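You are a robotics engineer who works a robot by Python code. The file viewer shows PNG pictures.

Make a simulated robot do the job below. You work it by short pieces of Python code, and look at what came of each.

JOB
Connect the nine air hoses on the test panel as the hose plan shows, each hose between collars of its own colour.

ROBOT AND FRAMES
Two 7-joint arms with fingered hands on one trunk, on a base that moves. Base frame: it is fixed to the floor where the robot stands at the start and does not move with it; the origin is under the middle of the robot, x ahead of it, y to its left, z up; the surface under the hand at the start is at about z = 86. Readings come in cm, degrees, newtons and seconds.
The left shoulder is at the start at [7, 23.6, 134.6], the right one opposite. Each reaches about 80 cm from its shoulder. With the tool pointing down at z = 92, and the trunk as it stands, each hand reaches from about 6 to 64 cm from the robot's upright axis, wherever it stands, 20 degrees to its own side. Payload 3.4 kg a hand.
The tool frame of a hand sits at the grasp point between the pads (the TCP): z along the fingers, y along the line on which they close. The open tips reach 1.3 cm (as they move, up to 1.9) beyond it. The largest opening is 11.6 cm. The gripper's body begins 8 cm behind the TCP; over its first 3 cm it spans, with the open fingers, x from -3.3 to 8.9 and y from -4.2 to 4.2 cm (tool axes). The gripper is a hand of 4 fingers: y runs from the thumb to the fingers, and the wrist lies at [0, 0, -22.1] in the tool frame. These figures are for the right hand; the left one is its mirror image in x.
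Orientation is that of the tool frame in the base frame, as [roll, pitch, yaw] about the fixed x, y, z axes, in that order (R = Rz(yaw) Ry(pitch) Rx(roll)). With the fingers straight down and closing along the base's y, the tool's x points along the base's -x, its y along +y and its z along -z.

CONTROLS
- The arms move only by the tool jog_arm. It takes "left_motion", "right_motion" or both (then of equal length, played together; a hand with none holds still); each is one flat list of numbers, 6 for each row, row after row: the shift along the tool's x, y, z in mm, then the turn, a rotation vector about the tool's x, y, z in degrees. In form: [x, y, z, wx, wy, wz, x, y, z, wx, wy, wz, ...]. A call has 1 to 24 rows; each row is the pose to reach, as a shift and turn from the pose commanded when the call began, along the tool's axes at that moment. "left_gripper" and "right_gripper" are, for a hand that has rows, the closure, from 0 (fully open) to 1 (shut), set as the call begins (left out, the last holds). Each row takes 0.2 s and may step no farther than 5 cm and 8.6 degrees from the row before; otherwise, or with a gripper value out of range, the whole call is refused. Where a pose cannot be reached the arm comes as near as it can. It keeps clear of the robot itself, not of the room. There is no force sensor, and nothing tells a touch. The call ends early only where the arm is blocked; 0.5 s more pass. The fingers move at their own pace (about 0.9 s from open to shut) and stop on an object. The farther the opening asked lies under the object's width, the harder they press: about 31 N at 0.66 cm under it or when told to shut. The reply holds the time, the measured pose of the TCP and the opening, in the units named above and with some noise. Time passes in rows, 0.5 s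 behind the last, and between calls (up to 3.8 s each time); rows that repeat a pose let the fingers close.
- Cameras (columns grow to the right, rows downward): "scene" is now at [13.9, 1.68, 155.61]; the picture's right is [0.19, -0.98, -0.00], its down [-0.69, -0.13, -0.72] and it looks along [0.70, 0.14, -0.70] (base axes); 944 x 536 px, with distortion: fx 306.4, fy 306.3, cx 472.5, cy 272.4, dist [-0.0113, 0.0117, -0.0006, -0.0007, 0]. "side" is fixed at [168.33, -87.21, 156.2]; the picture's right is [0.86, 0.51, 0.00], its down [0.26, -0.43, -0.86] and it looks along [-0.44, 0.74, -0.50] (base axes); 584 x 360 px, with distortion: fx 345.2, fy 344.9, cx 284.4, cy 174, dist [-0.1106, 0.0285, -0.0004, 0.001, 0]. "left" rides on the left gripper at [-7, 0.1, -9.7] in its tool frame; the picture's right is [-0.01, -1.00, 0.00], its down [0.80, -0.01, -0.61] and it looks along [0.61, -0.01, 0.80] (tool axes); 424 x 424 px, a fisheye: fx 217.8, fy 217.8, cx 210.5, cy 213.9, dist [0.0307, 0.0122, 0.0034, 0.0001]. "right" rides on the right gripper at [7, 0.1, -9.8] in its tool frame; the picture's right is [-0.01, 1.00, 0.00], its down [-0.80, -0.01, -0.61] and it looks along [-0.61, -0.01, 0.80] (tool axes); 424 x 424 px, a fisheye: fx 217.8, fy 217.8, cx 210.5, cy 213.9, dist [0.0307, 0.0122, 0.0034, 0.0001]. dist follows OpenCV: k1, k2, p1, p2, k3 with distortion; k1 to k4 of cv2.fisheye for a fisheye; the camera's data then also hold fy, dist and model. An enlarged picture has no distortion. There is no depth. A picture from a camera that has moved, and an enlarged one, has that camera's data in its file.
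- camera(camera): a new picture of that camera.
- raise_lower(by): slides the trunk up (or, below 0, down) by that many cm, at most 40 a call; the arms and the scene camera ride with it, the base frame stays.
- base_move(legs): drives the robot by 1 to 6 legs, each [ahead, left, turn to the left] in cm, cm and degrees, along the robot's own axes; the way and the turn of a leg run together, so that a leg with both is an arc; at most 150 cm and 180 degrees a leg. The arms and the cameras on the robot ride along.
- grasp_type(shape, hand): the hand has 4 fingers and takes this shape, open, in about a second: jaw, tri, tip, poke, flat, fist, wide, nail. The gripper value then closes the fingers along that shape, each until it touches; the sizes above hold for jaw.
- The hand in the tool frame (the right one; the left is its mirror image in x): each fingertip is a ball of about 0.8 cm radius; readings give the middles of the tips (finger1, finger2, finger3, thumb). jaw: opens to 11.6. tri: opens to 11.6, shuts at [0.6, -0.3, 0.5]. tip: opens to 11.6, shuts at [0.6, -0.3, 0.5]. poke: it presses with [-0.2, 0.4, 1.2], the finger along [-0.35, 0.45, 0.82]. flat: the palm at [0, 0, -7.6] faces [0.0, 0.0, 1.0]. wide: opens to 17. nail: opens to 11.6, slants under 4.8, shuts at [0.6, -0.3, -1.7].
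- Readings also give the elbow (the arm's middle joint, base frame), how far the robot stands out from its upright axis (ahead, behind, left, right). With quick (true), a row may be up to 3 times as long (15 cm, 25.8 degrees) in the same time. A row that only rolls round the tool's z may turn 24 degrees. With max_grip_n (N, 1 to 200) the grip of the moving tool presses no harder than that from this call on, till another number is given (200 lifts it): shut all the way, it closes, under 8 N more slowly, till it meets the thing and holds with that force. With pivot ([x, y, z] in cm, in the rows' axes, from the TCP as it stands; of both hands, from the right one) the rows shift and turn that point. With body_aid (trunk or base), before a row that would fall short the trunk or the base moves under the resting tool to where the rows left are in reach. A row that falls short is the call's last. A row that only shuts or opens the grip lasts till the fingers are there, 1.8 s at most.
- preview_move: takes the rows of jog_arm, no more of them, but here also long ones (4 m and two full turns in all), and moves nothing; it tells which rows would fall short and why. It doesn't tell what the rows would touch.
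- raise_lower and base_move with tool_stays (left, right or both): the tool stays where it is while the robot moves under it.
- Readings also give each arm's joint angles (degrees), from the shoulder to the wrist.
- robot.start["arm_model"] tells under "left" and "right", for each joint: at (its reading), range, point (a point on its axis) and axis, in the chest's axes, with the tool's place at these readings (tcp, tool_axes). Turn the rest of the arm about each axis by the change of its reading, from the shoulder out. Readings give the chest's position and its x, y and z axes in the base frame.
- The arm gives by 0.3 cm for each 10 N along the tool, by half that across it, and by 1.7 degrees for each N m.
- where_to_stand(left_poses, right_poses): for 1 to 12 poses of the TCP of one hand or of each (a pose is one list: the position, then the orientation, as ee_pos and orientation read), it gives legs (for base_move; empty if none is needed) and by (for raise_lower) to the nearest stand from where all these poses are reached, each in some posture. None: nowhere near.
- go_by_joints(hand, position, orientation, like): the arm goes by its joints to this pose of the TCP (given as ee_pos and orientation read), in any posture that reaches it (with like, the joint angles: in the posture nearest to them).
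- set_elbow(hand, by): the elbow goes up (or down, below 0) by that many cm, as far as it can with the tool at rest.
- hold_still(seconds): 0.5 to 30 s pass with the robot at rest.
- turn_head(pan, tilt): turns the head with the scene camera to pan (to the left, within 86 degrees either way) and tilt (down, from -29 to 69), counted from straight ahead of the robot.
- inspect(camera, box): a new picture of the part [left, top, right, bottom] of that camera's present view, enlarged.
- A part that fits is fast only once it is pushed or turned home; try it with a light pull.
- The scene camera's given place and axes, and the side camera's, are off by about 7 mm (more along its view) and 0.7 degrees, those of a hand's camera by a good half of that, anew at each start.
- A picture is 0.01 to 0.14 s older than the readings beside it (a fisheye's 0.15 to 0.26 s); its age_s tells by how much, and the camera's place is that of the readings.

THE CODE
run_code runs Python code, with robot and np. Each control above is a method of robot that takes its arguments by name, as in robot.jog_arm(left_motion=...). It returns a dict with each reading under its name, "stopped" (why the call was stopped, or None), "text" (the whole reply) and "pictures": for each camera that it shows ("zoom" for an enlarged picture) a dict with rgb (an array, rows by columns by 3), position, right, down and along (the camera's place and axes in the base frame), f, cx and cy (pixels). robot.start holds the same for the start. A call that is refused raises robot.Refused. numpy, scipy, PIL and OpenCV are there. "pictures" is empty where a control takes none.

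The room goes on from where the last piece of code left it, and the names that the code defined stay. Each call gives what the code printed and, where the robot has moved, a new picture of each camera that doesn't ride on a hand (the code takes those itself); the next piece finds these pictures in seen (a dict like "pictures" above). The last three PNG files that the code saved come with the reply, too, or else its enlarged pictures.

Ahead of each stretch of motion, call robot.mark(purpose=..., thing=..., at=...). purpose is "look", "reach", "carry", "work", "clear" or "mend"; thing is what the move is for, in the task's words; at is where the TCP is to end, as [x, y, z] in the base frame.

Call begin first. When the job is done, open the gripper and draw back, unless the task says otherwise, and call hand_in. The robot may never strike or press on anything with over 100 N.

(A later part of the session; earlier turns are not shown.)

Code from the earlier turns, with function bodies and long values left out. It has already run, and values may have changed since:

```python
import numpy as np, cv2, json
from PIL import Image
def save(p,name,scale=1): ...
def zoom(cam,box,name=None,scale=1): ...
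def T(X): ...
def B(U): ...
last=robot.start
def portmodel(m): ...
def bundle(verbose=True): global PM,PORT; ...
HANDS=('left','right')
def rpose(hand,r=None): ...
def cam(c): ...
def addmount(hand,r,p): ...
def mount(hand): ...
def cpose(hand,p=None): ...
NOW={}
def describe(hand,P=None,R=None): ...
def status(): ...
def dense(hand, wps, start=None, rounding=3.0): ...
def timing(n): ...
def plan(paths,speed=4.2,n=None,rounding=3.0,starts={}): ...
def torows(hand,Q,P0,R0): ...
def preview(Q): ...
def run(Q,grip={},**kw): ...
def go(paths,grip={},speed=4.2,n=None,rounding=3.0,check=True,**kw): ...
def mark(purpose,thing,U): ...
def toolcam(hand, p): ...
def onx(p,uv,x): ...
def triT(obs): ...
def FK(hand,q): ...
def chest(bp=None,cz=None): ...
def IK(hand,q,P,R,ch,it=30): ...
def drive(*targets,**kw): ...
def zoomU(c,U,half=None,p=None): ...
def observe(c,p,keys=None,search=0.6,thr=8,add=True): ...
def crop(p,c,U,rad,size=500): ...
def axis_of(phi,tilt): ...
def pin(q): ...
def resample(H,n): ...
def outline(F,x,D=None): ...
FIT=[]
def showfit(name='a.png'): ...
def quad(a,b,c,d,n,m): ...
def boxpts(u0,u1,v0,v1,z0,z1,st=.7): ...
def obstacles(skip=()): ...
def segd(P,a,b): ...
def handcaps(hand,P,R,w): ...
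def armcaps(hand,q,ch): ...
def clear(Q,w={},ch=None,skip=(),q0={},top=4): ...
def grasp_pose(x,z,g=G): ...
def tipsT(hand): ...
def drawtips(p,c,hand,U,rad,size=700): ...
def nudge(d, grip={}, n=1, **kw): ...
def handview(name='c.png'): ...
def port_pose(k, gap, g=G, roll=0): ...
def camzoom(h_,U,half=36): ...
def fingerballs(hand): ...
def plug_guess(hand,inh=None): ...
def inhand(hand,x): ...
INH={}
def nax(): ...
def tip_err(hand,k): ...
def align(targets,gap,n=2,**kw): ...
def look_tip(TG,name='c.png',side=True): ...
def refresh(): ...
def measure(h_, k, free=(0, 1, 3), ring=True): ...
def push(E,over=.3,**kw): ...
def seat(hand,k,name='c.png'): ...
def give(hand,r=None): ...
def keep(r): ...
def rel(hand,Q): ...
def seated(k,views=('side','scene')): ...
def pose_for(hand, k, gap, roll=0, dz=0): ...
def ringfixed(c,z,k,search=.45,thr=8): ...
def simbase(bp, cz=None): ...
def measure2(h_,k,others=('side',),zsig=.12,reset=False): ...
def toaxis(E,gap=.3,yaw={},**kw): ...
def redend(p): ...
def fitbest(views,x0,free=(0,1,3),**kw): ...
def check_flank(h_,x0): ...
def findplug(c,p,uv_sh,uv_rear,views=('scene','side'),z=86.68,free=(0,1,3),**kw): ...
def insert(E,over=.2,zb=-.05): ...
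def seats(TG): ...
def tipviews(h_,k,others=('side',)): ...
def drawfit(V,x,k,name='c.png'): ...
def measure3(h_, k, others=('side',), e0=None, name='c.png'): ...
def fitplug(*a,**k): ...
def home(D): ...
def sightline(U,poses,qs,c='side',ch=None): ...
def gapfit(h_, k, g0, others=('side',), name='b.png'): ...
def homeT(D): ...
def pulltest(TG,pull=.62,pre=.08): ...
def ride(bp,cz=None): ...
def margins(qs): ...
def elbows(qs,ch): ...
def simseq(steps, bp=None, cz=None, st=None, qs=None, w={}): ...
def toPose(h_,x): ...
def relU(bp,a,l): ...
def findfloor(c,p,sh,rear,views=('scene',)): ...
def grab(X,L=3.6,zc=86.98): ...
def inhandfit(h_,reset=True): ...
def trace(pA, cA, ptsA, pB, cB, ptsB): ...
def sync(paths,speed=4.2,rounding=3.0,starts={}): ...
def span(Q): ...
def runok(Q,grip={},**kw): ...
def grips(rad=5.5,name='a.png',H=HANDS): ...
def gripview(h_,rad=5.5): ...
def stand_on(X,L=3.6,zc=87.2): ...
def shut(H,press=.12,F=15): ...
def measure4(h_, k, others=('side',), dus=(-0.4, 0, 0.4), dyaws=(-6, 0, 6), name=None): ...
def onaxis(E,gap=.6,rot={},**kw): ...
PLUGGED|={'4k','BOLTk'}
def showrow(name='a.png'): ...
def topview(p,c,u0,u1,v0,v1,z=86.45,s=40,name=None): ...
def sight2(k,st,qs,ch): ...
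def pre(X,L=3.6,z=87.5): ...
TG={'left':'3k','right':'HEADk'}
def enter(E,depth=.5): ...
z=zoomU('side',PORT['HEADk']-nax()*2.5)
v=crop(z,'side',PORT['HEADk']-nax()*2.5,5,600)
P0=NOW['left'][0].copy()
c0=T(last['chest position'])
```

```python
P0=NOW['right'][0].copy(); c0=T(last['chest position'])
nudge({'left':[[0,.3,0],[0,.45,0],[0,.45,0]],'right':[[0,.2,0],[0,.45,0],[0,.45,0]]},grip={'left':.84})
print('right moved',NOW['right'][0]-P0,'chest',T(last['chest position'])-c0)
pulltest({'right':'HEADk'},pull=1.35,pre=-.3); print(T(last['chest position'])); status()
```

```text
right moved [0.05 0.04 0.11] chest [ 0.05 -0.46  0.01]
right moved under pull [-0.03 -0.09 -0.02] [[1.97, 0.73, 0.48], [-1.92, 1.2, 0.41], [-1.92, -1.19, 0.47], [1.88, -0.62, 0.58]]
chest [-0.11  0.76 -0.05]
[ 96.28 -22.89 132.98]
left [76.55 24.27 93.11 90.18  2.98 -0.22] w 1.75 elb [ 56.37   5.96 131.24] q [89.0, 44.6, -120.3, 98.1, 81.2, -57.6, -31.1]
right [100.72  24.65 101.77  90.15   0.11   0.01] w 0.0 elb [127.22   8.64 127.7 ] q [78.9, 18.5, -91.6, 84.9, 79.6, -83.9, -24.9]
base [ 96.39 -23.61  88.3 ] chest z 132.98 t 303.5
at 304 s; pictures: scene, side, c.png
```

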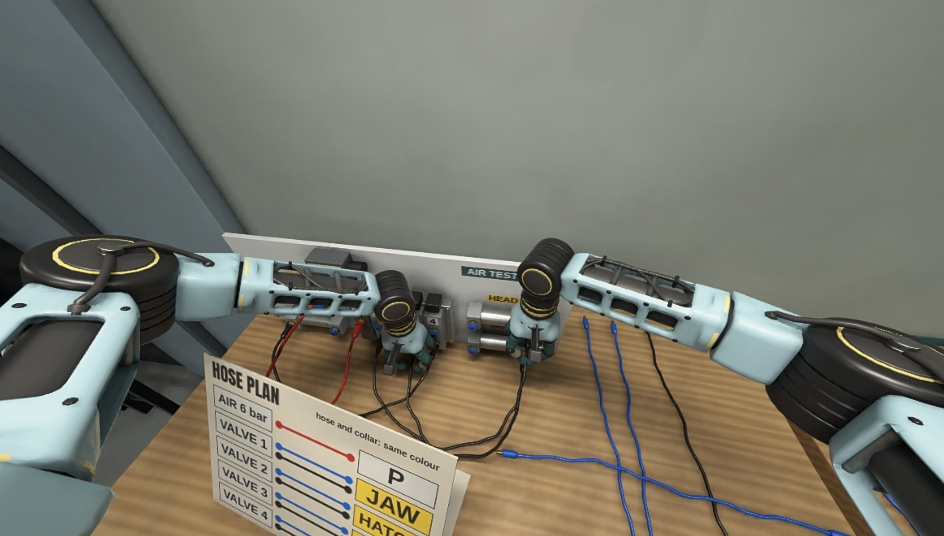

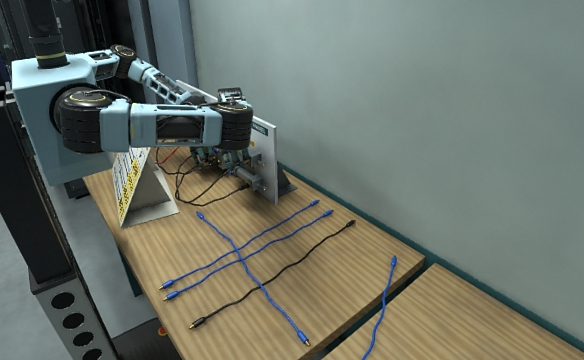

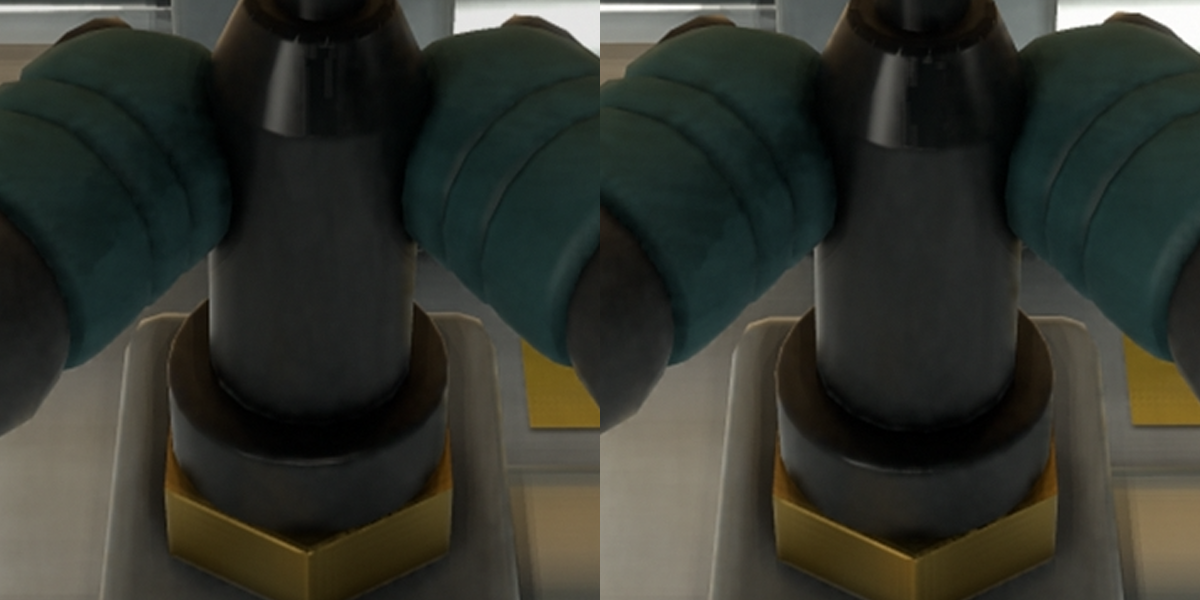

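```python
PLUGGED|={'3k','HEADk'}
xr=np.r_[155.7,6.4,86.68,351,0]; gr=grasp_pose(xr,87.6,1.7)
a=describe('left'); b=describe('right')
P={'left':[np.r_[a[:3]+[0,-.6,4],90],(77,21,106,100),(95,19,110,150),(107,15,108,175)],'right':[np.r_[b[:3]+[0,-.3,4],90],(108,20,108,70),(146,9,98,0),np.r_[gr[:2],91,gr[3]]]}
P['left'].append((109,13,103,178)); P['right'].append(gr)
simseq([P,{'right':[(153,7,92,351),(162,5,101,352)]},{'left':[(111.5,10.3,87.5,178)]}],w={'left':2.3,'right':2.3});
```

```text
right/tip/HEADk 0.7@0; left/link/4b 0.7@0; left/cam/sign 8.0@3; left/fore/sign 9.7@0; both// 14.0@0 | n 18
    {'left': ([97, -8, -111, 83, 100, -70, 88], 'min 14@j2'), 'right': ([61, 87, -105, 85, 93, -47, 4], 'min 42@j3')} {'left': array([ 80.,  10., 135.]), 'right': array([147., -15., 130.])}
both// 23.6@5; right/upper/sign 35.2@5; right/cam/sign 53.5@0; right/elbow/sign 54.9@0 | n 6
    {'left': ([97, -8, -111, 83, 100, -70, 88], 'min 14@j2'), 'right': ([71, 99, -93, 78, 98, -70, -16], 'min 45@j6')} {'left': array([ 80.,  10., 135.]), 'right': array([148., -20., 133.])}
left/fore/sign 6.0@5; left/elbow/sign 7.2@5; left/upper/sign 8.7@5; left/palm/sign 16.1@0; both// 23.6@0 | n 6
    {'left': ([76, -21, -125, 63, 92, -58, 87], 'min 1@j2'), 'right': ([71, 99, -93, 78, 98, -70, -16], 'min 45@j6')} {'left': array([ 86.,   7., 126.]), 'right': array([148., -20., 133.])}
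at 304 s; pictures: none, as the robot has not moved
```

```python
mark('clear','black hose valve 3 to HEAD',(77,21,106))
nudge({'right':[[0,.4,0]]*2},grip={'right':.77})
a=describe('left'); b=describe('right')
P={'left':[np.r_[a[:3]+[0,-.6,4],90],(77,21,106,100),(92,19,110,145),(104,15,109,172),(107,12,106,178)],'right':[np.r_[b[:3]+[0,-.3,4],90],(108,20,108,70),(146,9,98,0),np.r_[gr[:2],91,gr[3]],gr]}
Q=sync(P); qs=clear(Q,w={'left':1.8,'right':2.6}); print(margins(qs))
mark('reach','blue hose for valve 4 to BOLT',gr)
r=runok(Q)
```

```text
left/tip/3k 0.8@0; right/tip/HEADk 0.8@0; left/link/2b 1.0@0; left/link/4b 1.0@0; left/cam/sign 7.9@3; left/fore/sign 9.8@0; both// 13.9@0 | n 20
{'left': ([101, -3, -108, 92, 101, -71, 91], 'min 19@j2'), 'right': ([61, 87, -104, 85, 93, -47, 4], 'min 42@j3')}
{"left joints allow a turn about the tool's z of": [260.0, -80.0], "right joints allow a turn about the tool's z of": [160.0, -170.0]}
None
left [107.33  11.81 105.97 177.86   0.11   0.15] w 1.75 elb [ 77.74  10.95 137.19] q [102.0, -3.0, -108.2, 93.3, 101.6, -70.9, 92.1]
right [152.4    7.16  87.52 351.32   0.19  -0.26] w 2.74 elb [147.57 -15.2  130.43] q [58.3, 87.8, -100.9, 86.1, 91.7, -47.5, 4.5]
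base [ 96.39 -23.64  88.2 ] chest z 132.89 t 309.9
[[-1.91, 1.77, 0.51], [1.88, 1.76, 0.5], [1.92, -1.69, 0.57], [-1.89, -1.82, 0.5]] [[1.86, 2.13, 0.54], [-1.87, 2.25, 0.58], [-1.95, -2.18, 0.52], [1.89, -2.13, 0.46]]
at 310 s; pictures: scene, side
```

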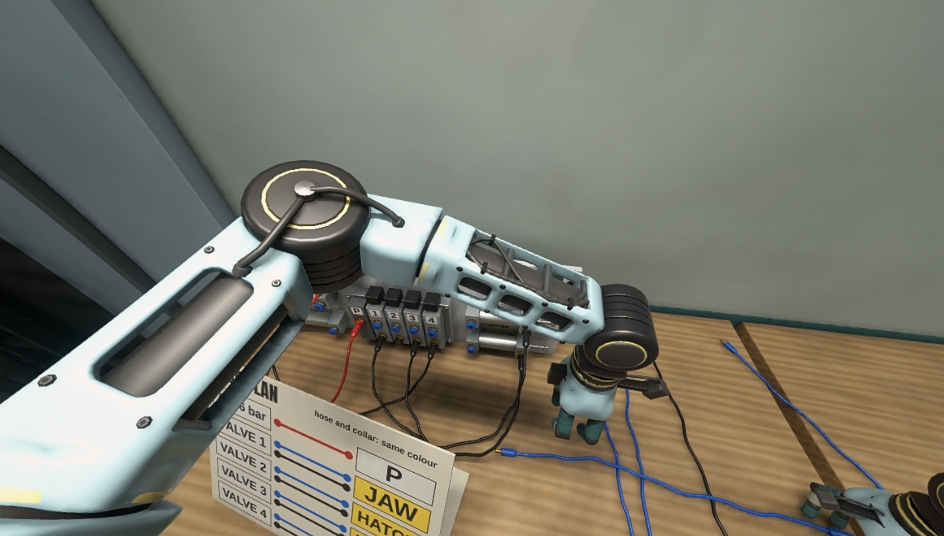

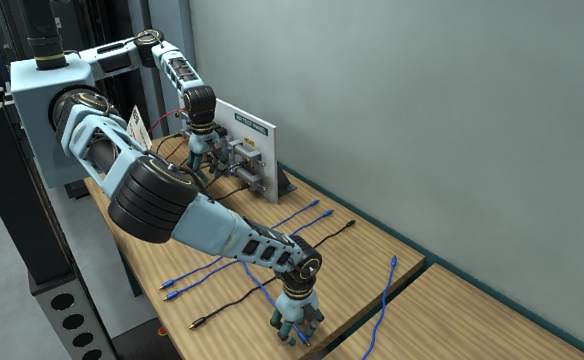

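```python
refresh(); FIT.clear(); xr=check_flank('right',xr); showrow()
```

```text
right plug [155.01   7.24  86.68 352.95   0.  ] 0.28 in hand [-2.53  0.44  0.9 ] yaw 1.6
at 310 s; pictures: a.png
```

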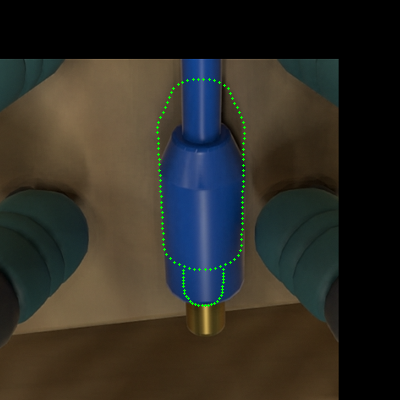

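```python
def check_flank(h_,x0):
    x0=np.array(x0,float); z=zoomU(h_,x0[:3]-axis_of(x0[3],0),52); best=None; a=axis_of(x0[3],0)
    for dl in (0,.7,-.7):
        x,s=fitbest([(h_,z)],x0+np.r_[a*dl,0,0],occl=fingerballs(h_)); im=FIT.pop()
        if best is None or s>best[1]: best=(x,s,im)
    x,s,im=best; FIT.append(im)
    P,R=NOW[h_+'c']; sI=R.T@(x[:3]-P)
    print(h_,'plug',x,s,'in hand',sI,'yaw %.1f'%((x[3]-describe(h_)[3]+180)%360-180)); return x
FIT.clear(); xr=check_flank('right',xr+np.r_[axis_of(xr[3],0)*.8,0,0]); showrow()
```

```text
right plug [155.79   7.16  86.68 353.3    0.  ] 0.4 in hand [-3.32  0.48  0.91] yaw 2.0
at 310 s; pictures: a.png
```

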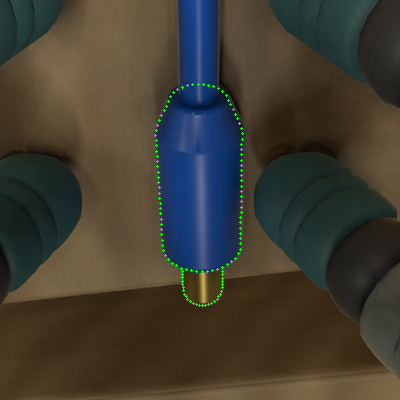

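```python
pre({'right':xr}); grab({'right':xr})
a=describe('right')
mark('work','blue hose: draw its left plug out from under the loop',(158,6.5,97))
Q=sync({'right':[np.r_[a[:3]+[0,0,3],a[3]],(158,6.5,97,354)],'left':[(107.5,11.5,105,178),(108.5,10.5,101,178)]},3.2,3)
clear(Q); r=runok(Q,grip={'right':1,'left':.79},max_grip_n=10)
```

```text
right [152.2    7.5   87.34 353.49   0.11   0.09] [[1.83, 0.99, 0.25], [-1.97, 1.18, 0.4], [-1.96, -1.26, 0.38], [1.9, -0.98, 0.33]] 1.16
left/link/HEADk 10.2@2; left/tip/HEADk 10.4@2; left/link/caps 13.1@0; left/tip/caps 13.3@0; left/link/sign 13.7@0; left/palm/sign 13.9@1; both// 22.1@5 | n 6
{"left joints allow a turn about the tool's z of": [260.0, -80.0], "right joints allow a turn about the tool's z of": [180.0, -160.0]}
None
left [108.77  10.62 101.3  178.4   -0.05  -0.13] w 2.32 elb [ 80.52  10.64 135.71] q [98.6, -7.9, -113.1, 90.5, 98.7, -65.7, 95.1]
right [157.8    6.55  96.63 353.96  -0.09   0.07] w 1.01 elb [147.9  -19.01 133.1 ] q [63.5, 97.8, -92.0, 85.9, 96.1, -62.0, -9.2]
base [ 96.39 -23.64  88.2 ] chest z 132.49 t 313.5
[[-1.91, 1.99, 0.44], [1.88, 1.9, 0.5], [1.89, -2.07, 0.53], [-1.95, -2.14, 0.59]] [[1.83, 0.99, 0.25], [-1.97, 1.18, 0.4], [-1.96, -1.26, 0.38], [1.97, -0.91, 0.28]]
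at 314 s; pictures: scene, side
```

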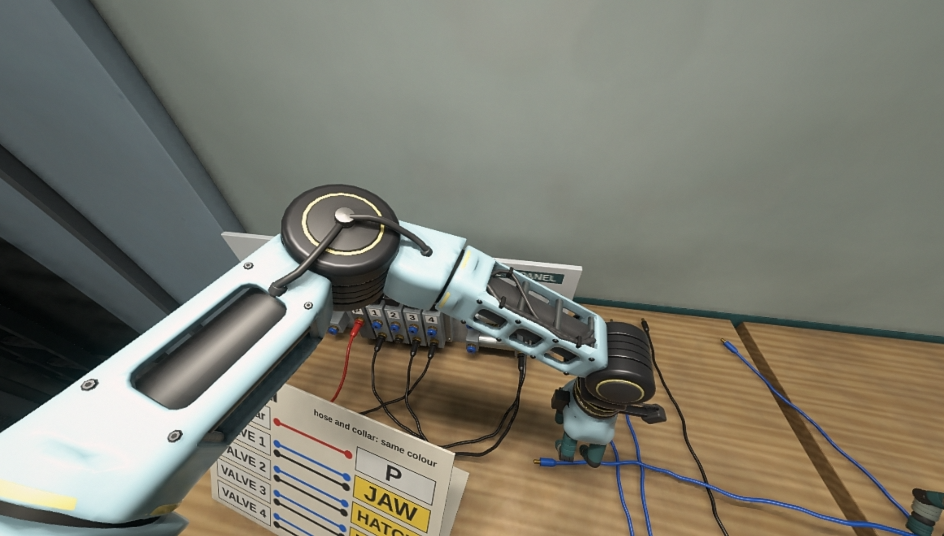

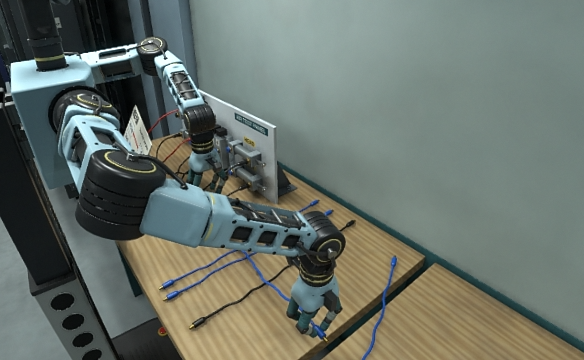

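```python
refresh(); FIT.clear(); inhandfit('right'); showrow('b.png')
z=zoomU('left',np.array([106,10.5,86.7]),90); topview(z,'left',96,120,2,19,z=86.68,name='a.png');
```

```text
right in hand [-3.61 -0.07  0.75] yaw 0.1 0.37
at 314 s; pictures: b.png, a.png
```

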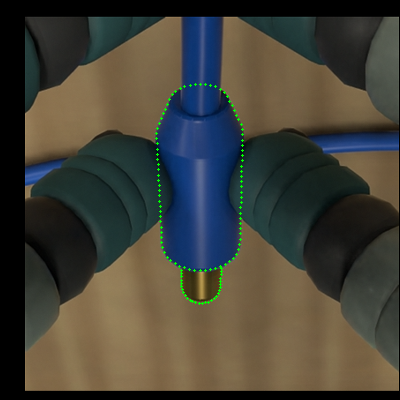

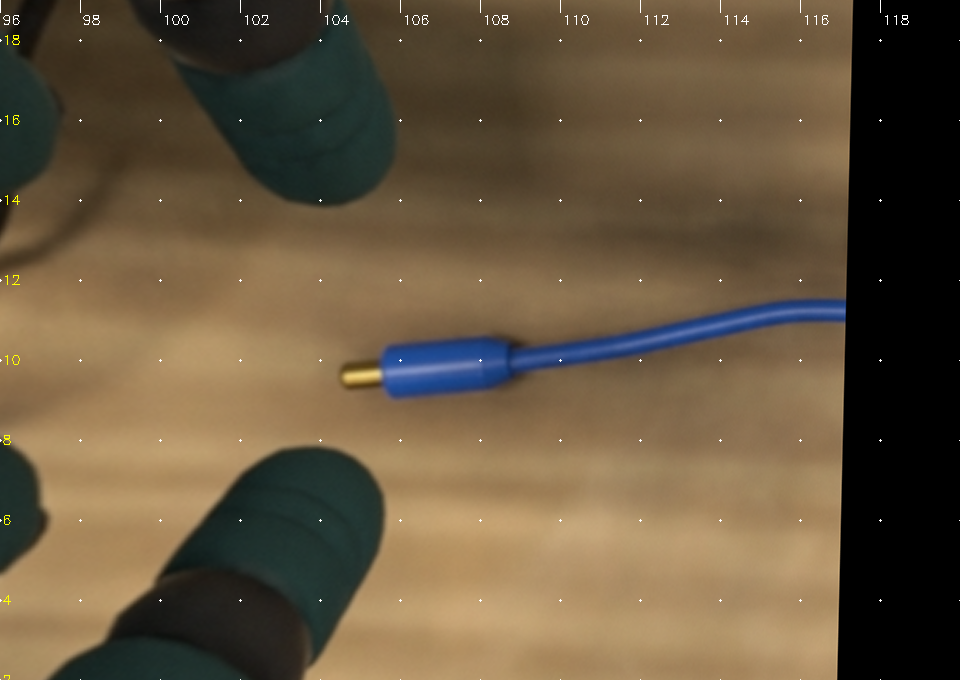

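```python
FIT.clear(); xl,s=fitbest([('left',zoomU('left',np.array([106.5,9.8,86.7]),36))],np.r_[105.7,9.7,86.68,185.5,0]); print(xl,s); showrow()
gl=grasp_pose(xl,87.55,1.7)
mark('reach','blue hose for valve 4 to BOLT: its left plug',gl)
Q=sync({'left':[np.r_[gl[:2],92,gl[3]],gl]},4.0,3); qs=clear(Q); print(margins(qs)); r=runok(Q)
```

```text
[105.75   9.7   86.68 185.35   0.  ] 0.48
left/fore/sign 6.1@5; left/elbow/sign 8.6@5; left/upper/sign 10.0@5; left/link/HEADk 10.2@0; left/wrist/sign 14.3@3; left/palm/sign 15.1@0; both// 22.2@0 | n 6
{'left': ([81, -17, -126, 71, 92, -56, 98], 'min 5@j2'), 'right': ([64, 98, -92, 86, 96, -62, -9], 'min 49@j2')}
{"left joints allow a turn about the tool's z of": [270.0, -90.0]}
None
left [109.01  10.19  87.46 185.02   0.16  -0.09] w 2.32 elb [ 81.98   8.91 124.4 ] q [74.1, -12.0, -118.3, 73.6, 80.5, -62.3, 98.7]
right [157.82   6.52  96.63 353.89  -0.     0.01] w 0.97 elb [147.72 -19.04 132.91] q [63.4, 97.6, -92.1, 85.8, 96.0, -61.8, -9.2]
base [ 96.39 -23.64  88.2 ] chest z 132.82 t 315.2
[[-1.91, 1.99, 0.44], [1.88, 1.9, 0.5], [1.89, -2.07, 0.53], [-1.95, -2.14, 0.59]] [[1.83, 0.99, 0.25], [-1.97, 1.18, 0.4], [-1.96, -1.26, 0.38], [1.97, -0.91, 0.28]]
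at 315 s; pictures: scene, side, a.png
```

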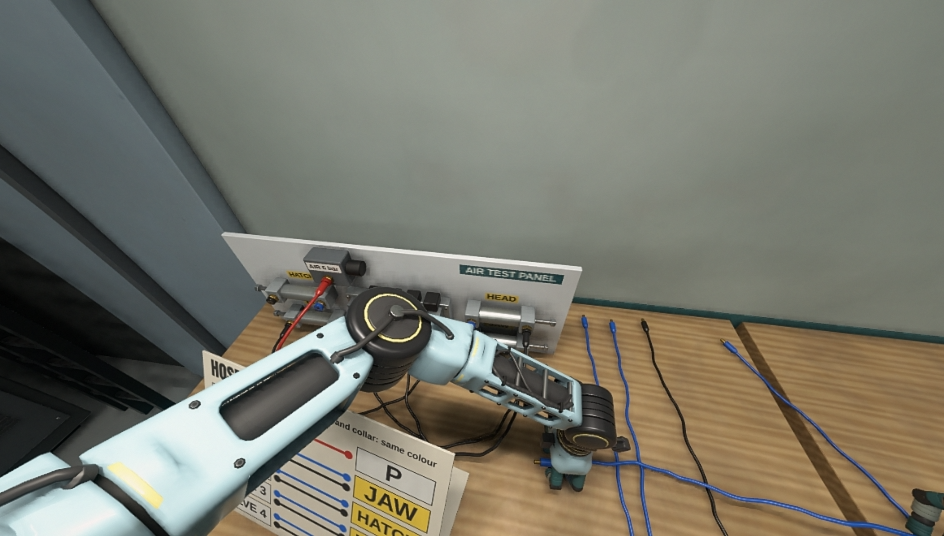

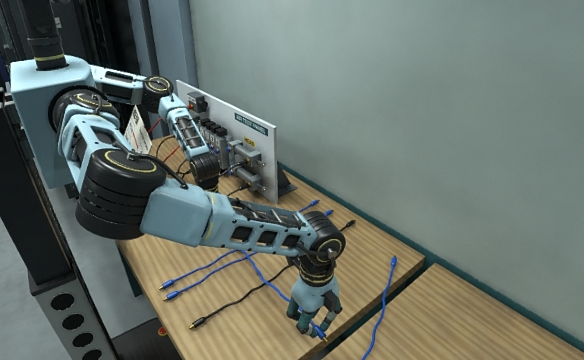

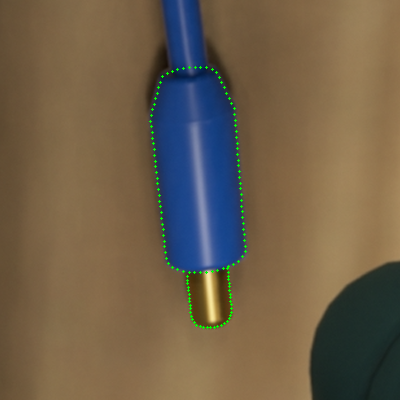

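```python
refresh(); FIT.clear(); xl=check_flank('left',xl); inhandfit('right'); showrow()
INH['left']=(np.array([3.65,.1,.8]),np.array([1.,0,0])); INH['right']=(np.array([-3.6,-.1,.8]),np.array([-1.,0,0]))
RED=np.array([(59.9,25.6,109.65),(59.82,24.2,109.6),(58.6,19.8,108.65),(57.1,16.7,106.95),(55.5,14.3,104.35),(54,12.1,101.5),(53.3,10.5,97),(55,10,92.5),(59,11,90.3),(63.4,12.2,91.3),(64.5,15.6,93.7),(64.5,19.5,96),(64.2,23.3,97.3)])
def densify(P,n=5): t=np.linspace(0,len(P)-1,(len(P)-1)*n+1); return np.array([np.interp(t,range(len(P)),P[:,j]) for j in range(3)]).T
HOSE={'red':densify(RED)}
_obst0=globals().get('_obst0',obstacles)
def obstacles(skip=()):
    o=_obst0(skip); o.update({k:v for k,v in HOSE.items() if k not in skip}); return o
gl=pose_for('left','BOLTb',1.0,roll=-20); gr=pose_for('right','4b',1.0); print(gl,gr)
for S in [(70,-24,90)]:
  st,qs,ch=simseq([{'left':[(109.3,11,100,185),(105,17,112,182),(76,19,116,178)],'right':[(156,8,102,355),(152,15,112,0),(124,17,114,0)]},('ride',S),
    {'left':[(47.5,19,113,160),(48,21,101,105,0,-12),(50,21.5,96,92,0,-20),gl],'right':[(93,17,112,10),(84,20,105,60),(81.5,21,101,85),gr]}],w={'left':.9,'right':.9})
  print([sight2(k,st,qs,ch) for k in ('BOLTb','4b')])
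```

```text
left plug [105.99   9.9   86.68 185.91   0.  ] 0.44 in hand [ 3.07 -0.09  0.74] yaw 0.9
right in hand [-3.59 -0.08  0.75] yaw 0.1 0.36
[ 55.02  22.38  92.7   90.2    0.   -20.  ] [80.74 21.91 98.61 90.2  -0.    0.  ]
left/fore/sign 5.8@0; left/elbow/sign 7.0@0; left/upper/sign 8.5@0; left/link/sign 9.5@14; both// 22.9@3 | n 15
    {'left': ([105, 59, -98, 116, 99, -92, 56], 'min 23@j6'), 'right': ([80, 66, -72, 117, 90, -99, 49], 'min 15@j6')} {'left': array([ 52.,   1., 137.]), 'right': array([145.,  -5., 131.])}
('ride', (70, -24, 90)) {'left': array([ 48.3,  18. , 116. , 179.8,   0. ,   0. ]), 'right': array([ 96.3,  17.5, 114. ,   1.8,  -0. ,   0. ])}
left/cam/sign 1.9@9; left/cam/red 2.1@15; left/link/sign 4.4@3; left/tip/sign 4.7@3; both// 16.0@15 | n 16
    {'left': ([75, 47, -105, 93, 94, -51, -49], 'min 41@j3'), 'right': ([71, 34, -88, 96, 74, -83, -27], 'min 31@j6')} {'left': array([ 28.,   3., 127.]), 'right': array([106.,   6., 125.])}
[('BOLTb', [('rlink', -0.2), ('rtip', 0.2), ('relbow', 1.2), ('llink', 1.9)]), ('4b', [('rlink', -0.2), ('rtip', 0.0), ('rpalm', 5.9), ('relbow', 6.6)])]
at 315 s; pictures: a.png
```

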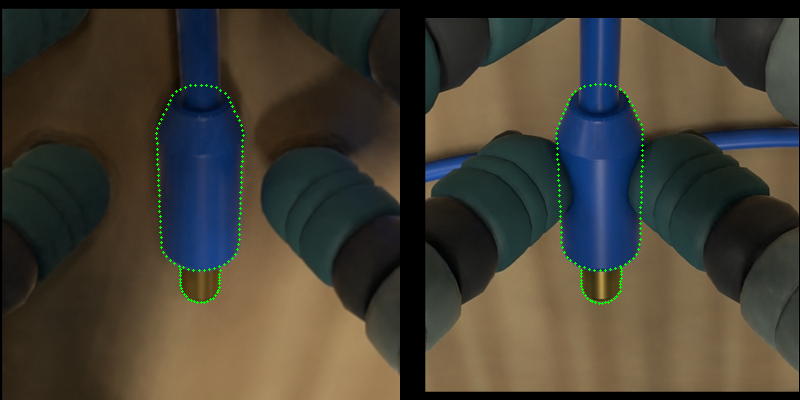

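```python
pre({'left':xl}); grab({'left':xl})
a=describe('left')
mark('carry','blue hose to BOLT and valve 4, blue collars',gl)
Q=sync({'left':[np.r_[a[:3]+[0,0,4],a[3]],(109.3,11.5,101,185),(104,17.5,112,182),(75.5,20,116.5,178)],'right':[(157.3,6.7,97.5,354),(156.5,8,102,355),(151.5,15,112,0),(123.5,17.5,114,0)]},4.5,4)
clear(Q); span(Q); r=runok(Q,grip={'left':1},max_grip_n=10)
r=drive((70,-24,90)); print(r['stopped']); status(); print(last['left_fingertips'],last['right_fingertips'])
```

```text
left [109.53  10.11  87.31 185.98   0.24  -0.21] [[-1.87, 0.97, 0.32], [1.92, 1.06, 0.36], [1.89, -1.18, 0.42], [-1.86, -1.02, 0.29]] 1.05
left/fore/sign 5.7@0; left/elbow/sign 6.7@0; left/upper/sign 8.2@0; left/link/HEADk 8.8@4; left/link/sign 10.5@14; left/tip/sign 10.7@14; both// 23.1@3 | n 15
span [48.9 48.2 47.7 47.4 47.4 47.5 47.5 47.6 47.7 47.8 47.9 48.  48.  48.1 48.1]
{"left joints allow a turn about the tool's z of": [220.0, -120.0], "right joints allow a turn about the tool's z of": [120.0, -220.0]}
None
left [ 75.66  19.76 116.1  178.17  -0.05   0.41] w 0.99 elb [ 51.49   0.87 136.47] q [104.9, 59.4, -96.4, 115.2, 99.9, -92.7, 55.6]
right [123.7   17.07 114.11 359.91  -0.3    0.01] w 0.96 elb [144.76  -4.8  131.44] q [79.9, 66.8, -71.5, 118.8, 91.1, -99.7, 49.7]
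base [ 96.39 -23.64  88.2 ] chest z 132.4 t 321.6
[[-1.87, 0.97, 0.32], [1.92, 1.06, 0.36], [1.89, -1.18, 0.42], [-1.86, -1.02, 0.29]] [[1.83, 0.99, 0.25], [-1.97, 1.18, 0.4], [-1.96, -1.26, 0.38], [1.97, -0.91, 0.28]]
None
left [ 49.28  19.12 116.21 179.52   0.06   0.46] w 0.99 elb [ 25.29  -0.38 136.17] q [104.9, 59.4, -96.3, 115.1, 99.9, -92.8, 55.4]
right [ 97.42  17.51 114.01   1.22  -0.22  -0.06] w 0.96 elb [118.64  -3.94 131.07] q [79.9, 66.6, -71.6, 118.8, 90.8, -99.9, 49.9]
base [ 70.97 -23.75  89.3 ] chest z 132.53 t 323.7
[[-1.87, 0.97, 0.32], [1.92, 1.06, 0.36], [1.89, -1.18, 0.42], [-1.86, -1.02, 0.29]] [[1.83, 0.99, 0.25], [-1.97, 1.18, 0.4], [-1.96, -1.26, 0.38], [1.97, -0.91, 0.28]]
at 324 s; pictures: scene, side
```

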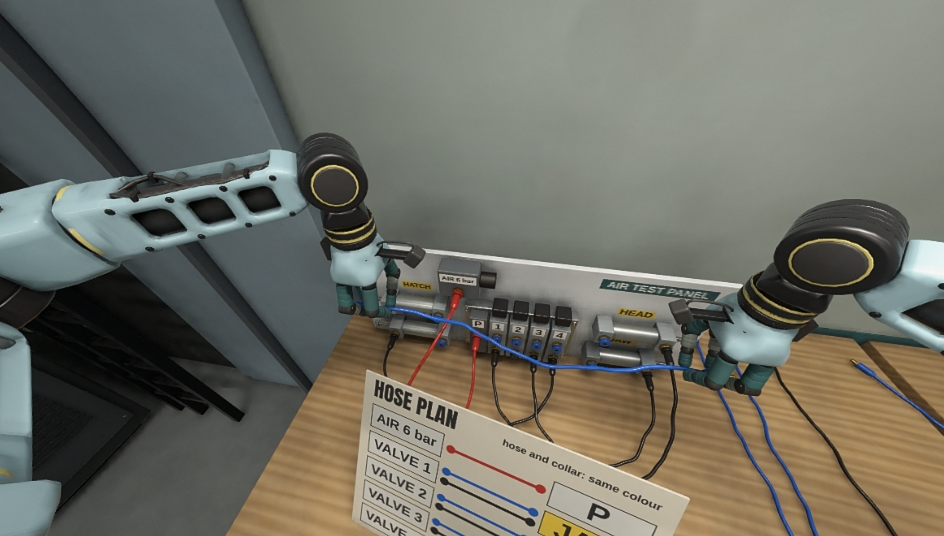

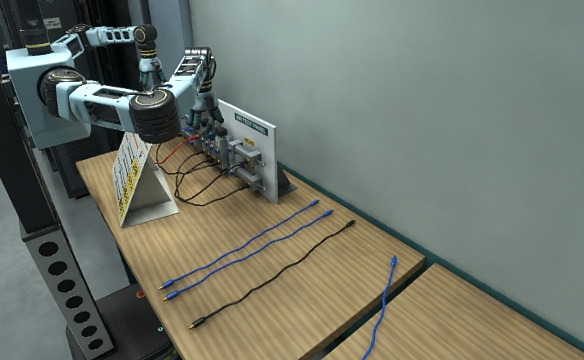

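```python
TG={'left':'BOLTb','right':'4b'}
Q=sync({'left':[(47.5,20.8,109,170),(48,21.9,101,118,0,-10),(50,21.9,96,92,0,-20),gl],'right':[(94.5,19,107,5),(86,20.3,104,48),(81.5,21.3,101,85),gr]},4.0,3)
qs=clear(Q,w={'left':.9,'right':.9},top=6); span(Q); r=runok(Q)
save(cam('side'),'side.png',2.5)
```

```text
left/cam/red 2.1@17; left/palm/HATCHb 2.6@17; left/link/HATCHb 2.9@17; left/cam/sign 3.0@9; right/tip/4b 3.0@17; left/tip/BOLTb 3.1@17; left/link/sign 4.6@1; left/tip/sign 4.8@1; both// 16.0@17 | n 18
span [48.  47.5 46.6 45.5 44.3 43.1 42.  40.8 39.7 38.5 37.3 36.1 35.  33.8 32.6 29.9 27.6 26.4]
{"left joints allow a turn about the tool's z of": [120.0, -220.0], "right joints allow a turn about the tool's z of": [220.0, -150.0]}
None
left [ 54.76  22.16  92.67  90.23   0.25 -20.09] w 0.98 elb [ 27.81   2.09 127.11] q [75.3, 51.0, -104.8, 96.9, 92.6, -50.5, -48.0]
right [80.63 21.88 98.75 90.32 -0.03 -0.35] w 0.96 elb [106.71   6.59 124.45] q [71.7, 31.9, -88.2, 97.2, 73.3, -84.4, -25.0]
base [ 70.96 -23.74  89.3 ] chest z 132.66 t 328.9
[[-1.87, 0.97, 0.32], [1.92, 1.06, 0.36], [1.89, -1.18, 0.42], [-1.92, -1.05, 0.3]] [[1.83, 0.99, 0.25], [-1.8, 1.13, 0.41], [-1.89, -1.01, 0.36], [1.97, -0.91, 0.28]]
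at 329 s; pictures: scene, side, side.png
```

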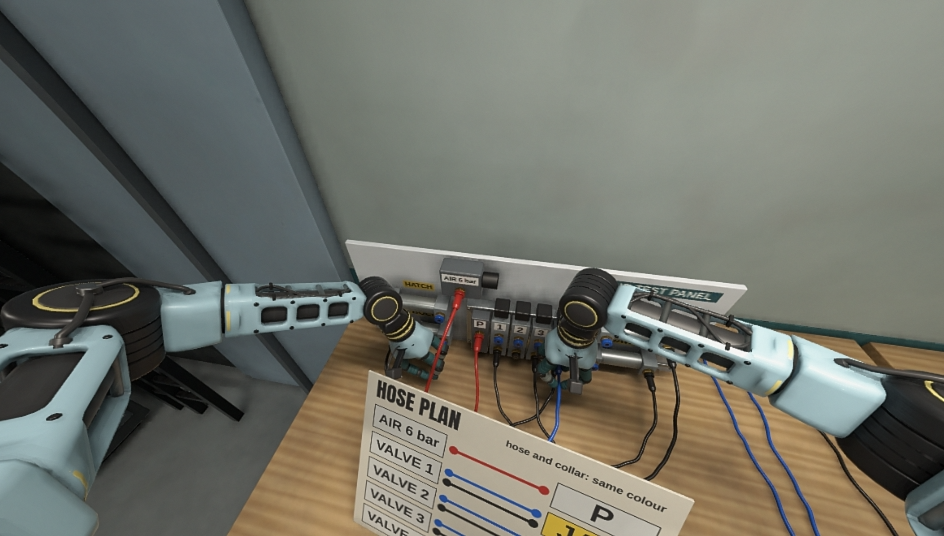

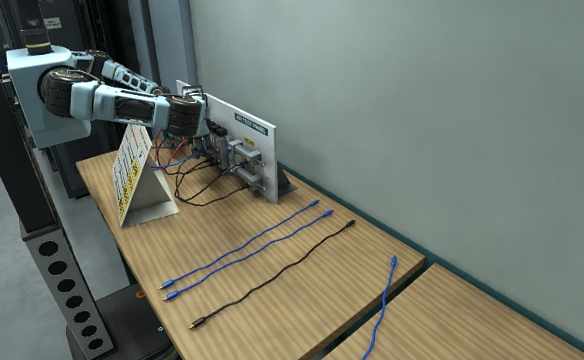

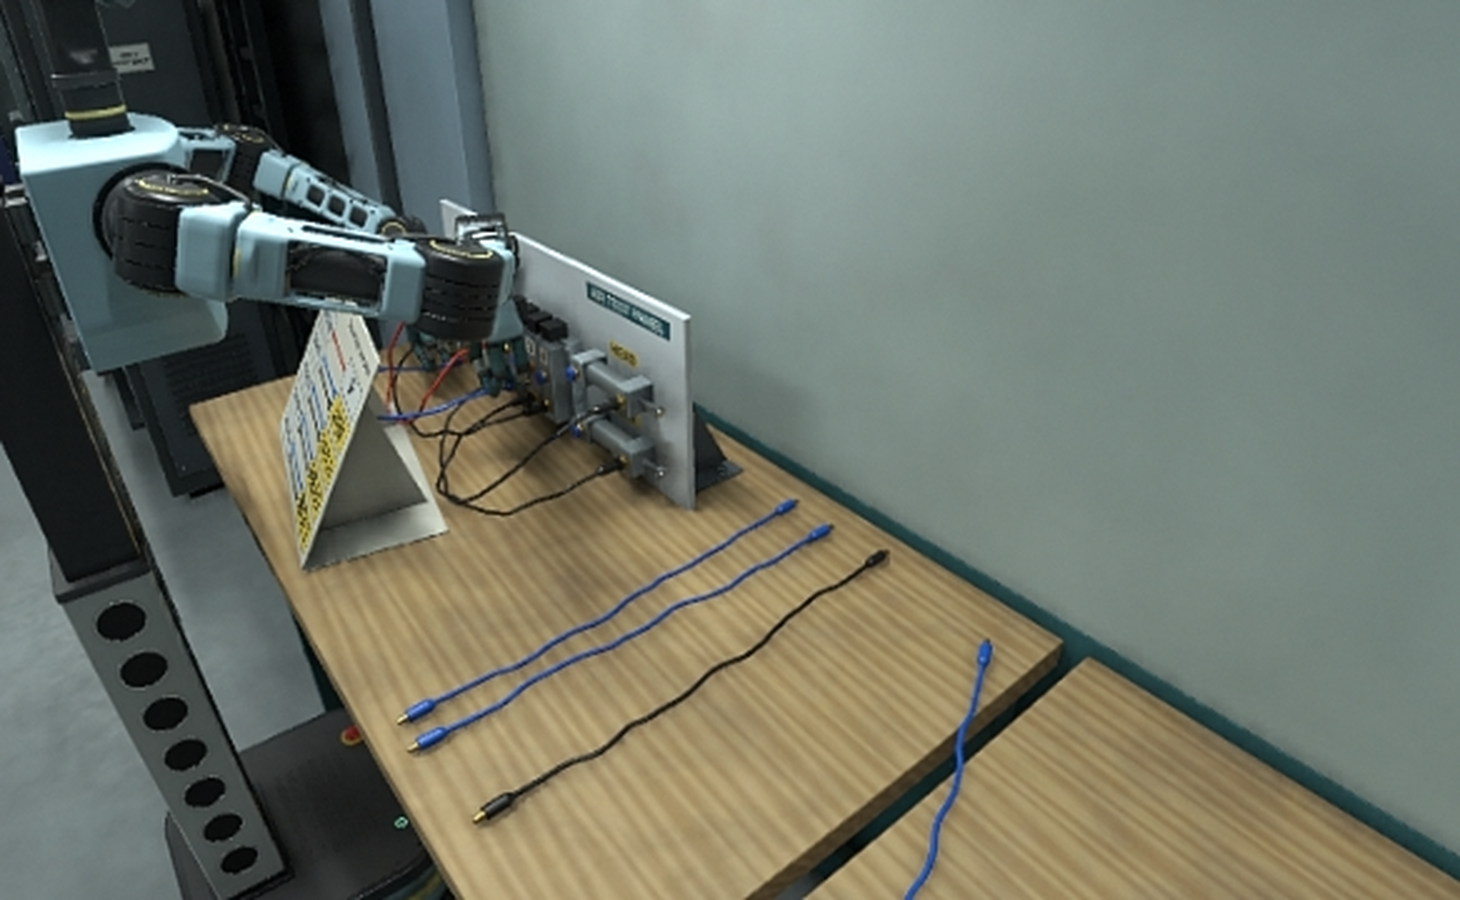

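```python
refresh(); FIT.clear(); E={h_:measure4(h_,k,dus=(-.25,0,.25),dyaws=(-3,3)) for h_,k in TG.items()}; showfit('a.png')
zoom('scene',[360,290,620,438],'b.png',1.4)
```

```text
left BOLTb err [-0.34 -1.18 -0.24] (hand cam only [-0.43 -1.33  0.04] ) yaw -1.3 tilt -2.4 fit 0.29 ringoff [ 0.14 -0.05 -0.01] inhand [3.6  0.14 0.99]
right 4b err [-0.27 -1.05 -0.18] (hand cam only [-0.29 -1.24  0.08] ) yaw 0.4 tilt -2.2 fit 0.22 ringoff [0.17 0.04 0.05] inhand [-3.63 -0.08  1.02]
at 329 s; pictures: a.png, b.png
```

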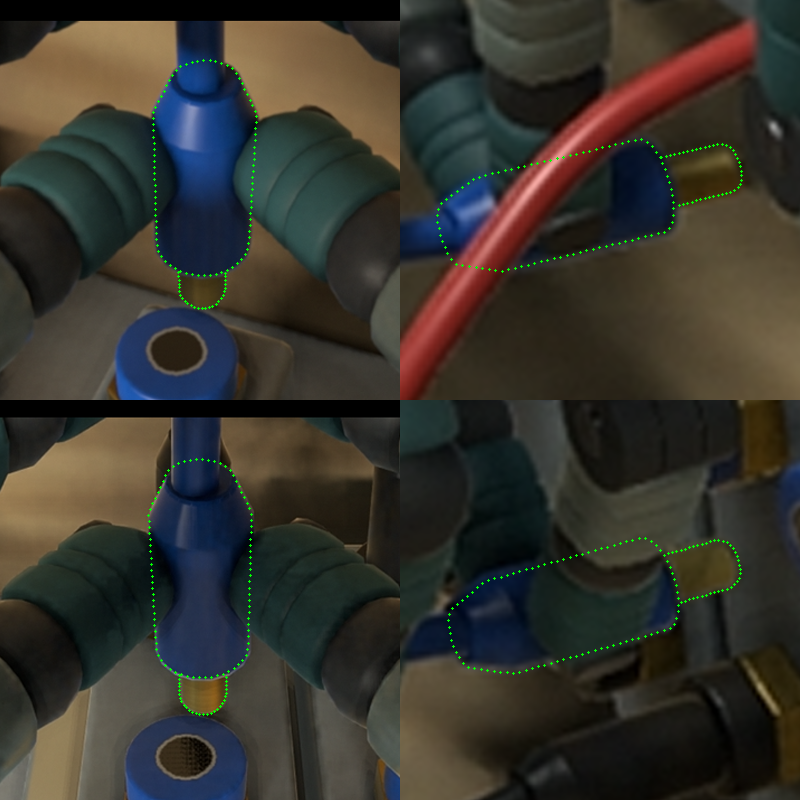

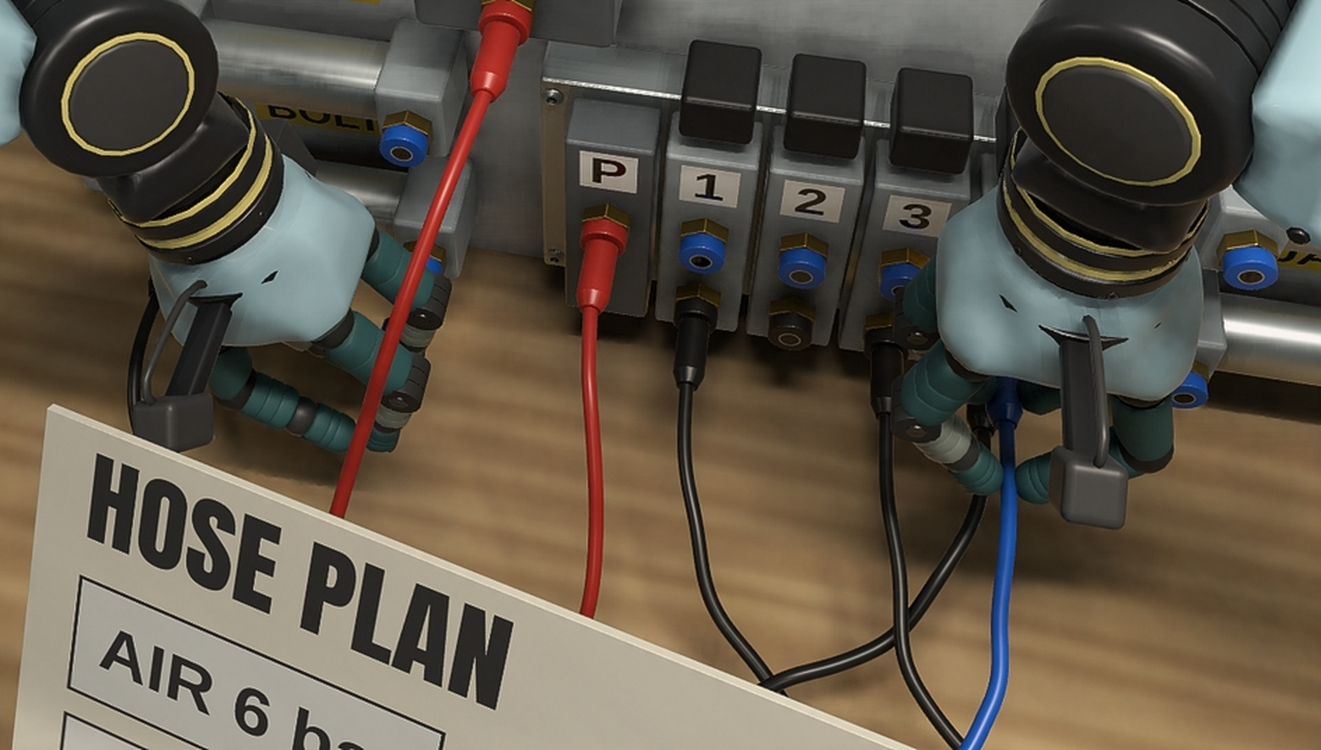

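```python
mark('work','blue hose: push both plugs into BOLT and valve 4',gl+[0,2.2,0,0,0,0])
PRE={h_:(NOW[h_][0]+NOW[h_][1]@(INH[h_][0]+1.2*INH[h_][1])-E[h_]) for h_ in HANDS}   # where the readings put the port
def predicted(h_): return NOW[h_][0]+NOW[h_][1]@(INH[h_][0]+1.2*INH[h_][1])-PRE[h_]
onaxis(E,.7,{'left':(-1,-2),'right':(0,-2)}); status()
```

```text
left [ 55.18  22.6   92.75  91.15   2.11 -20.27] w 0.98 elb [ 28.07   2.23 126.97] q [75.3, 51.0, -104.9, 97.7, 90.2, -48.8, -45.6]
right [80.91 22.18 98.72 90.3   1.9  -0.03] w 0.96 elb [107.31   6.25 124.64] q [71.7, 33.2, -88.3, 98.8, 71.7, -83.3, -24.4]
base [ 70.96 -23.74  89.3 ] chest z 132.66 t 329.8
at 330 s; pictures: scene, side
```

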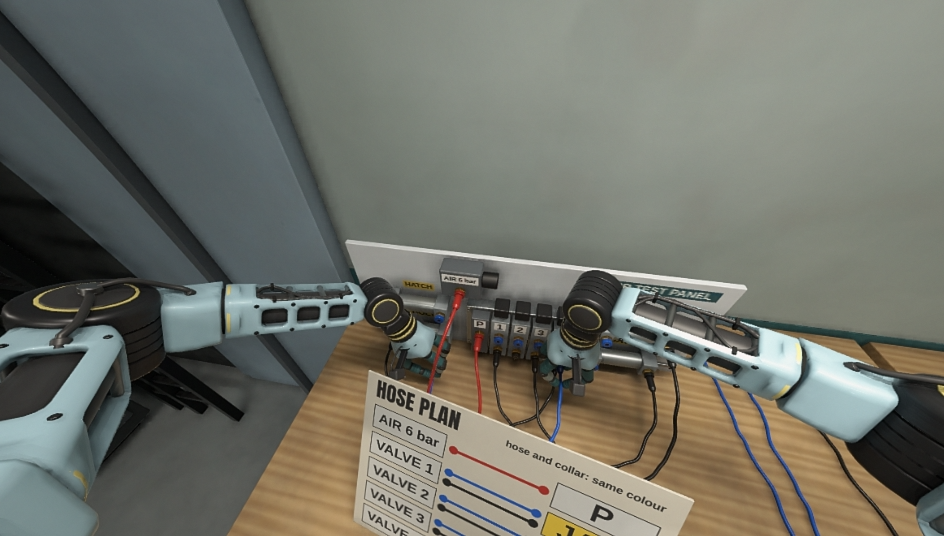

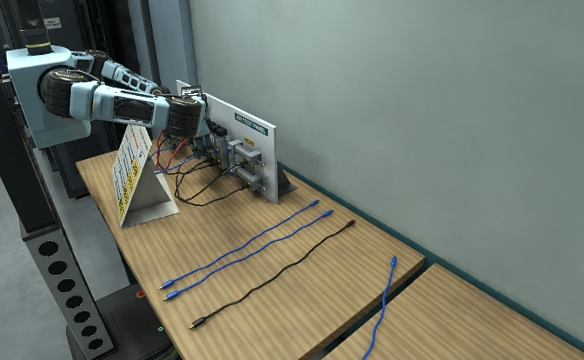

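```python
def measure5(h_,k,e0,name):
    # close-range refit, position only, started round the pose that the readings predict
    V=tipviews(h_,k); x0=plug_guess(h_,INH[h_]); x0[:3]=PORT[k]+e0-1.2*axis_of(*x0[3:]); best=None
    for d in ([0,0,0],[.1,0,0],[-.1,0,0],[0,.1,.1],[0,-.1,-.1],[0,.14,-.13],[0,-.14,.13]):
        x,s=fitplug(V,x0+np.r_[d,0,0],free=(0,1,2),sigmas=(.04,.02),rad=2.6,occl=fingerballs(h_),prior=(x0,np.array([.8,.8,.8,3,4]))); FIT.pop()
        if best is None or s>best[1]: best=(x,s)
    x,s=best; e=x[:3]+1.2*axis_of(*x[3:])-PORT[k]
    print(h_,k,'err',e,'predicted',e0,s); drawfit(V,x,k,name); return e
refresh(); E={h_:measure5(h_,k,predicted(h_),n) for (h_,k),n in zip(TG.items(),('b.png','c.png'))}; print(last['left_fingertips'],last['right_fingertips'])
```

```text
ringoff [ 0.15 -0.02  0.03]
left BOLTb err [ 0.07 -0.72 -0.02] predicted [ 0.01 -0.71  0.  ] 0.19
ringoff [0.09 0.02 0.03]
right 4b err [ 0.08 -0.51 -0.19] predicted [ 0.01 -0.72 -0.05] 0.14
[[-1.87, 0.97, 0.32], [1.92, 1.06, 0.36], [1.89, -1.18, 0.42], [-1.92, -1.05, 0.3]] [[1.83, 0.99, 0.25], [-1.8, 1.13, 0.41], [-1.89, -1.01, 0.36], [1.97, -0.91, 0.28]]
at 330 s; pictures: b.png, c.png
```

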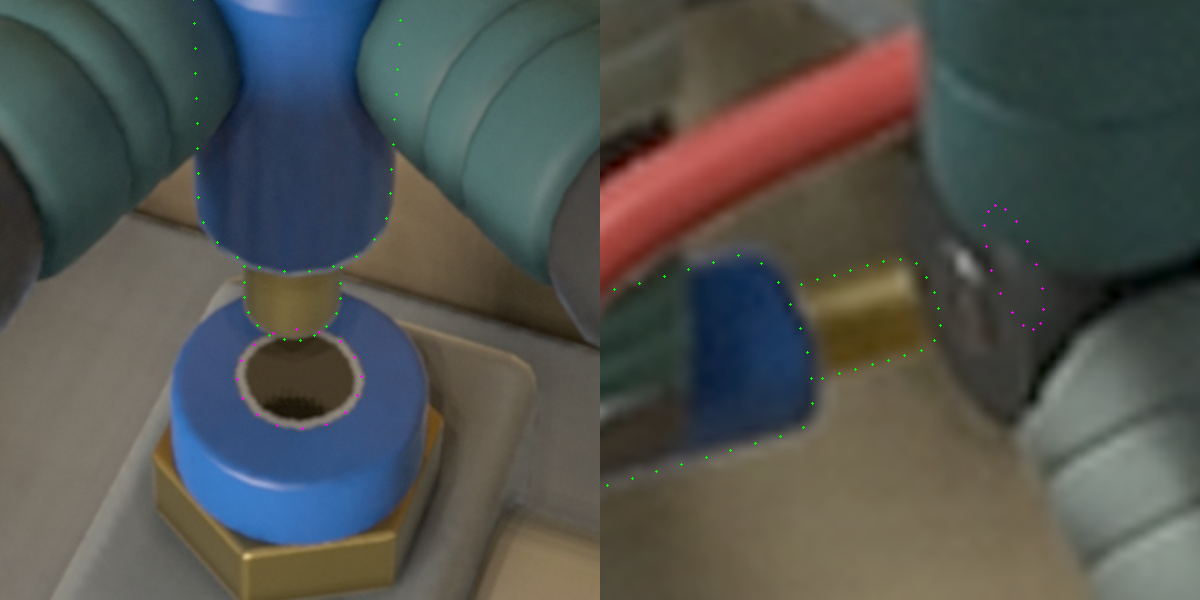

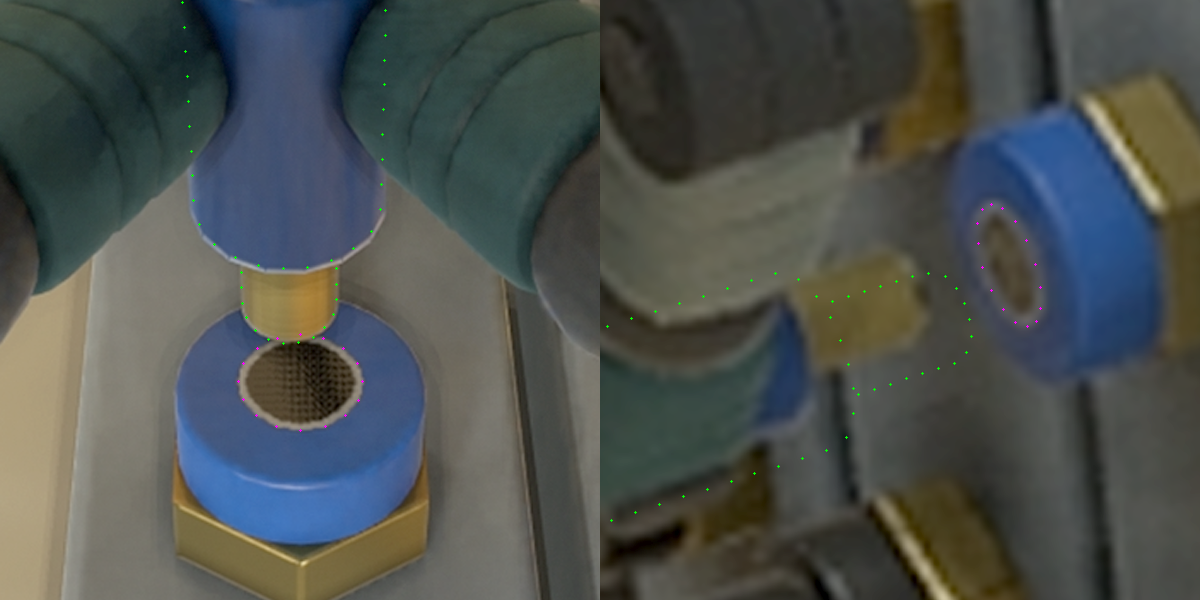

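```python
E={'left':np.array([.06,-.72,-.02]),'right':np.array([.07,-.85,.09])}
print(T(last['chest position'])); enter(E,.6)
```

```text
[ 70.63 -23.47 132.66]
left moved [-0.03  1.48  0.08] asked [-0.06  1.32  0.02] [[-1.87, 0.97, 0.32], [1.83, 0.5, 0.14], [1.94, -0.81, 0.29], [-1.87, -1.04, 0.35]]
right moved [-0.17  1.36 -0.1 ] asked [-0.07  1.45 -0.09] [[1.83, 0.99, 0.25], [-1.8, 1.13, 0.41], [-1.82, -1.24, 0.43], [1.97, -0.91, 0.28]]
chest [ 70.72 -23.28 132.47]
at 331 s; pictures: scene, side
```

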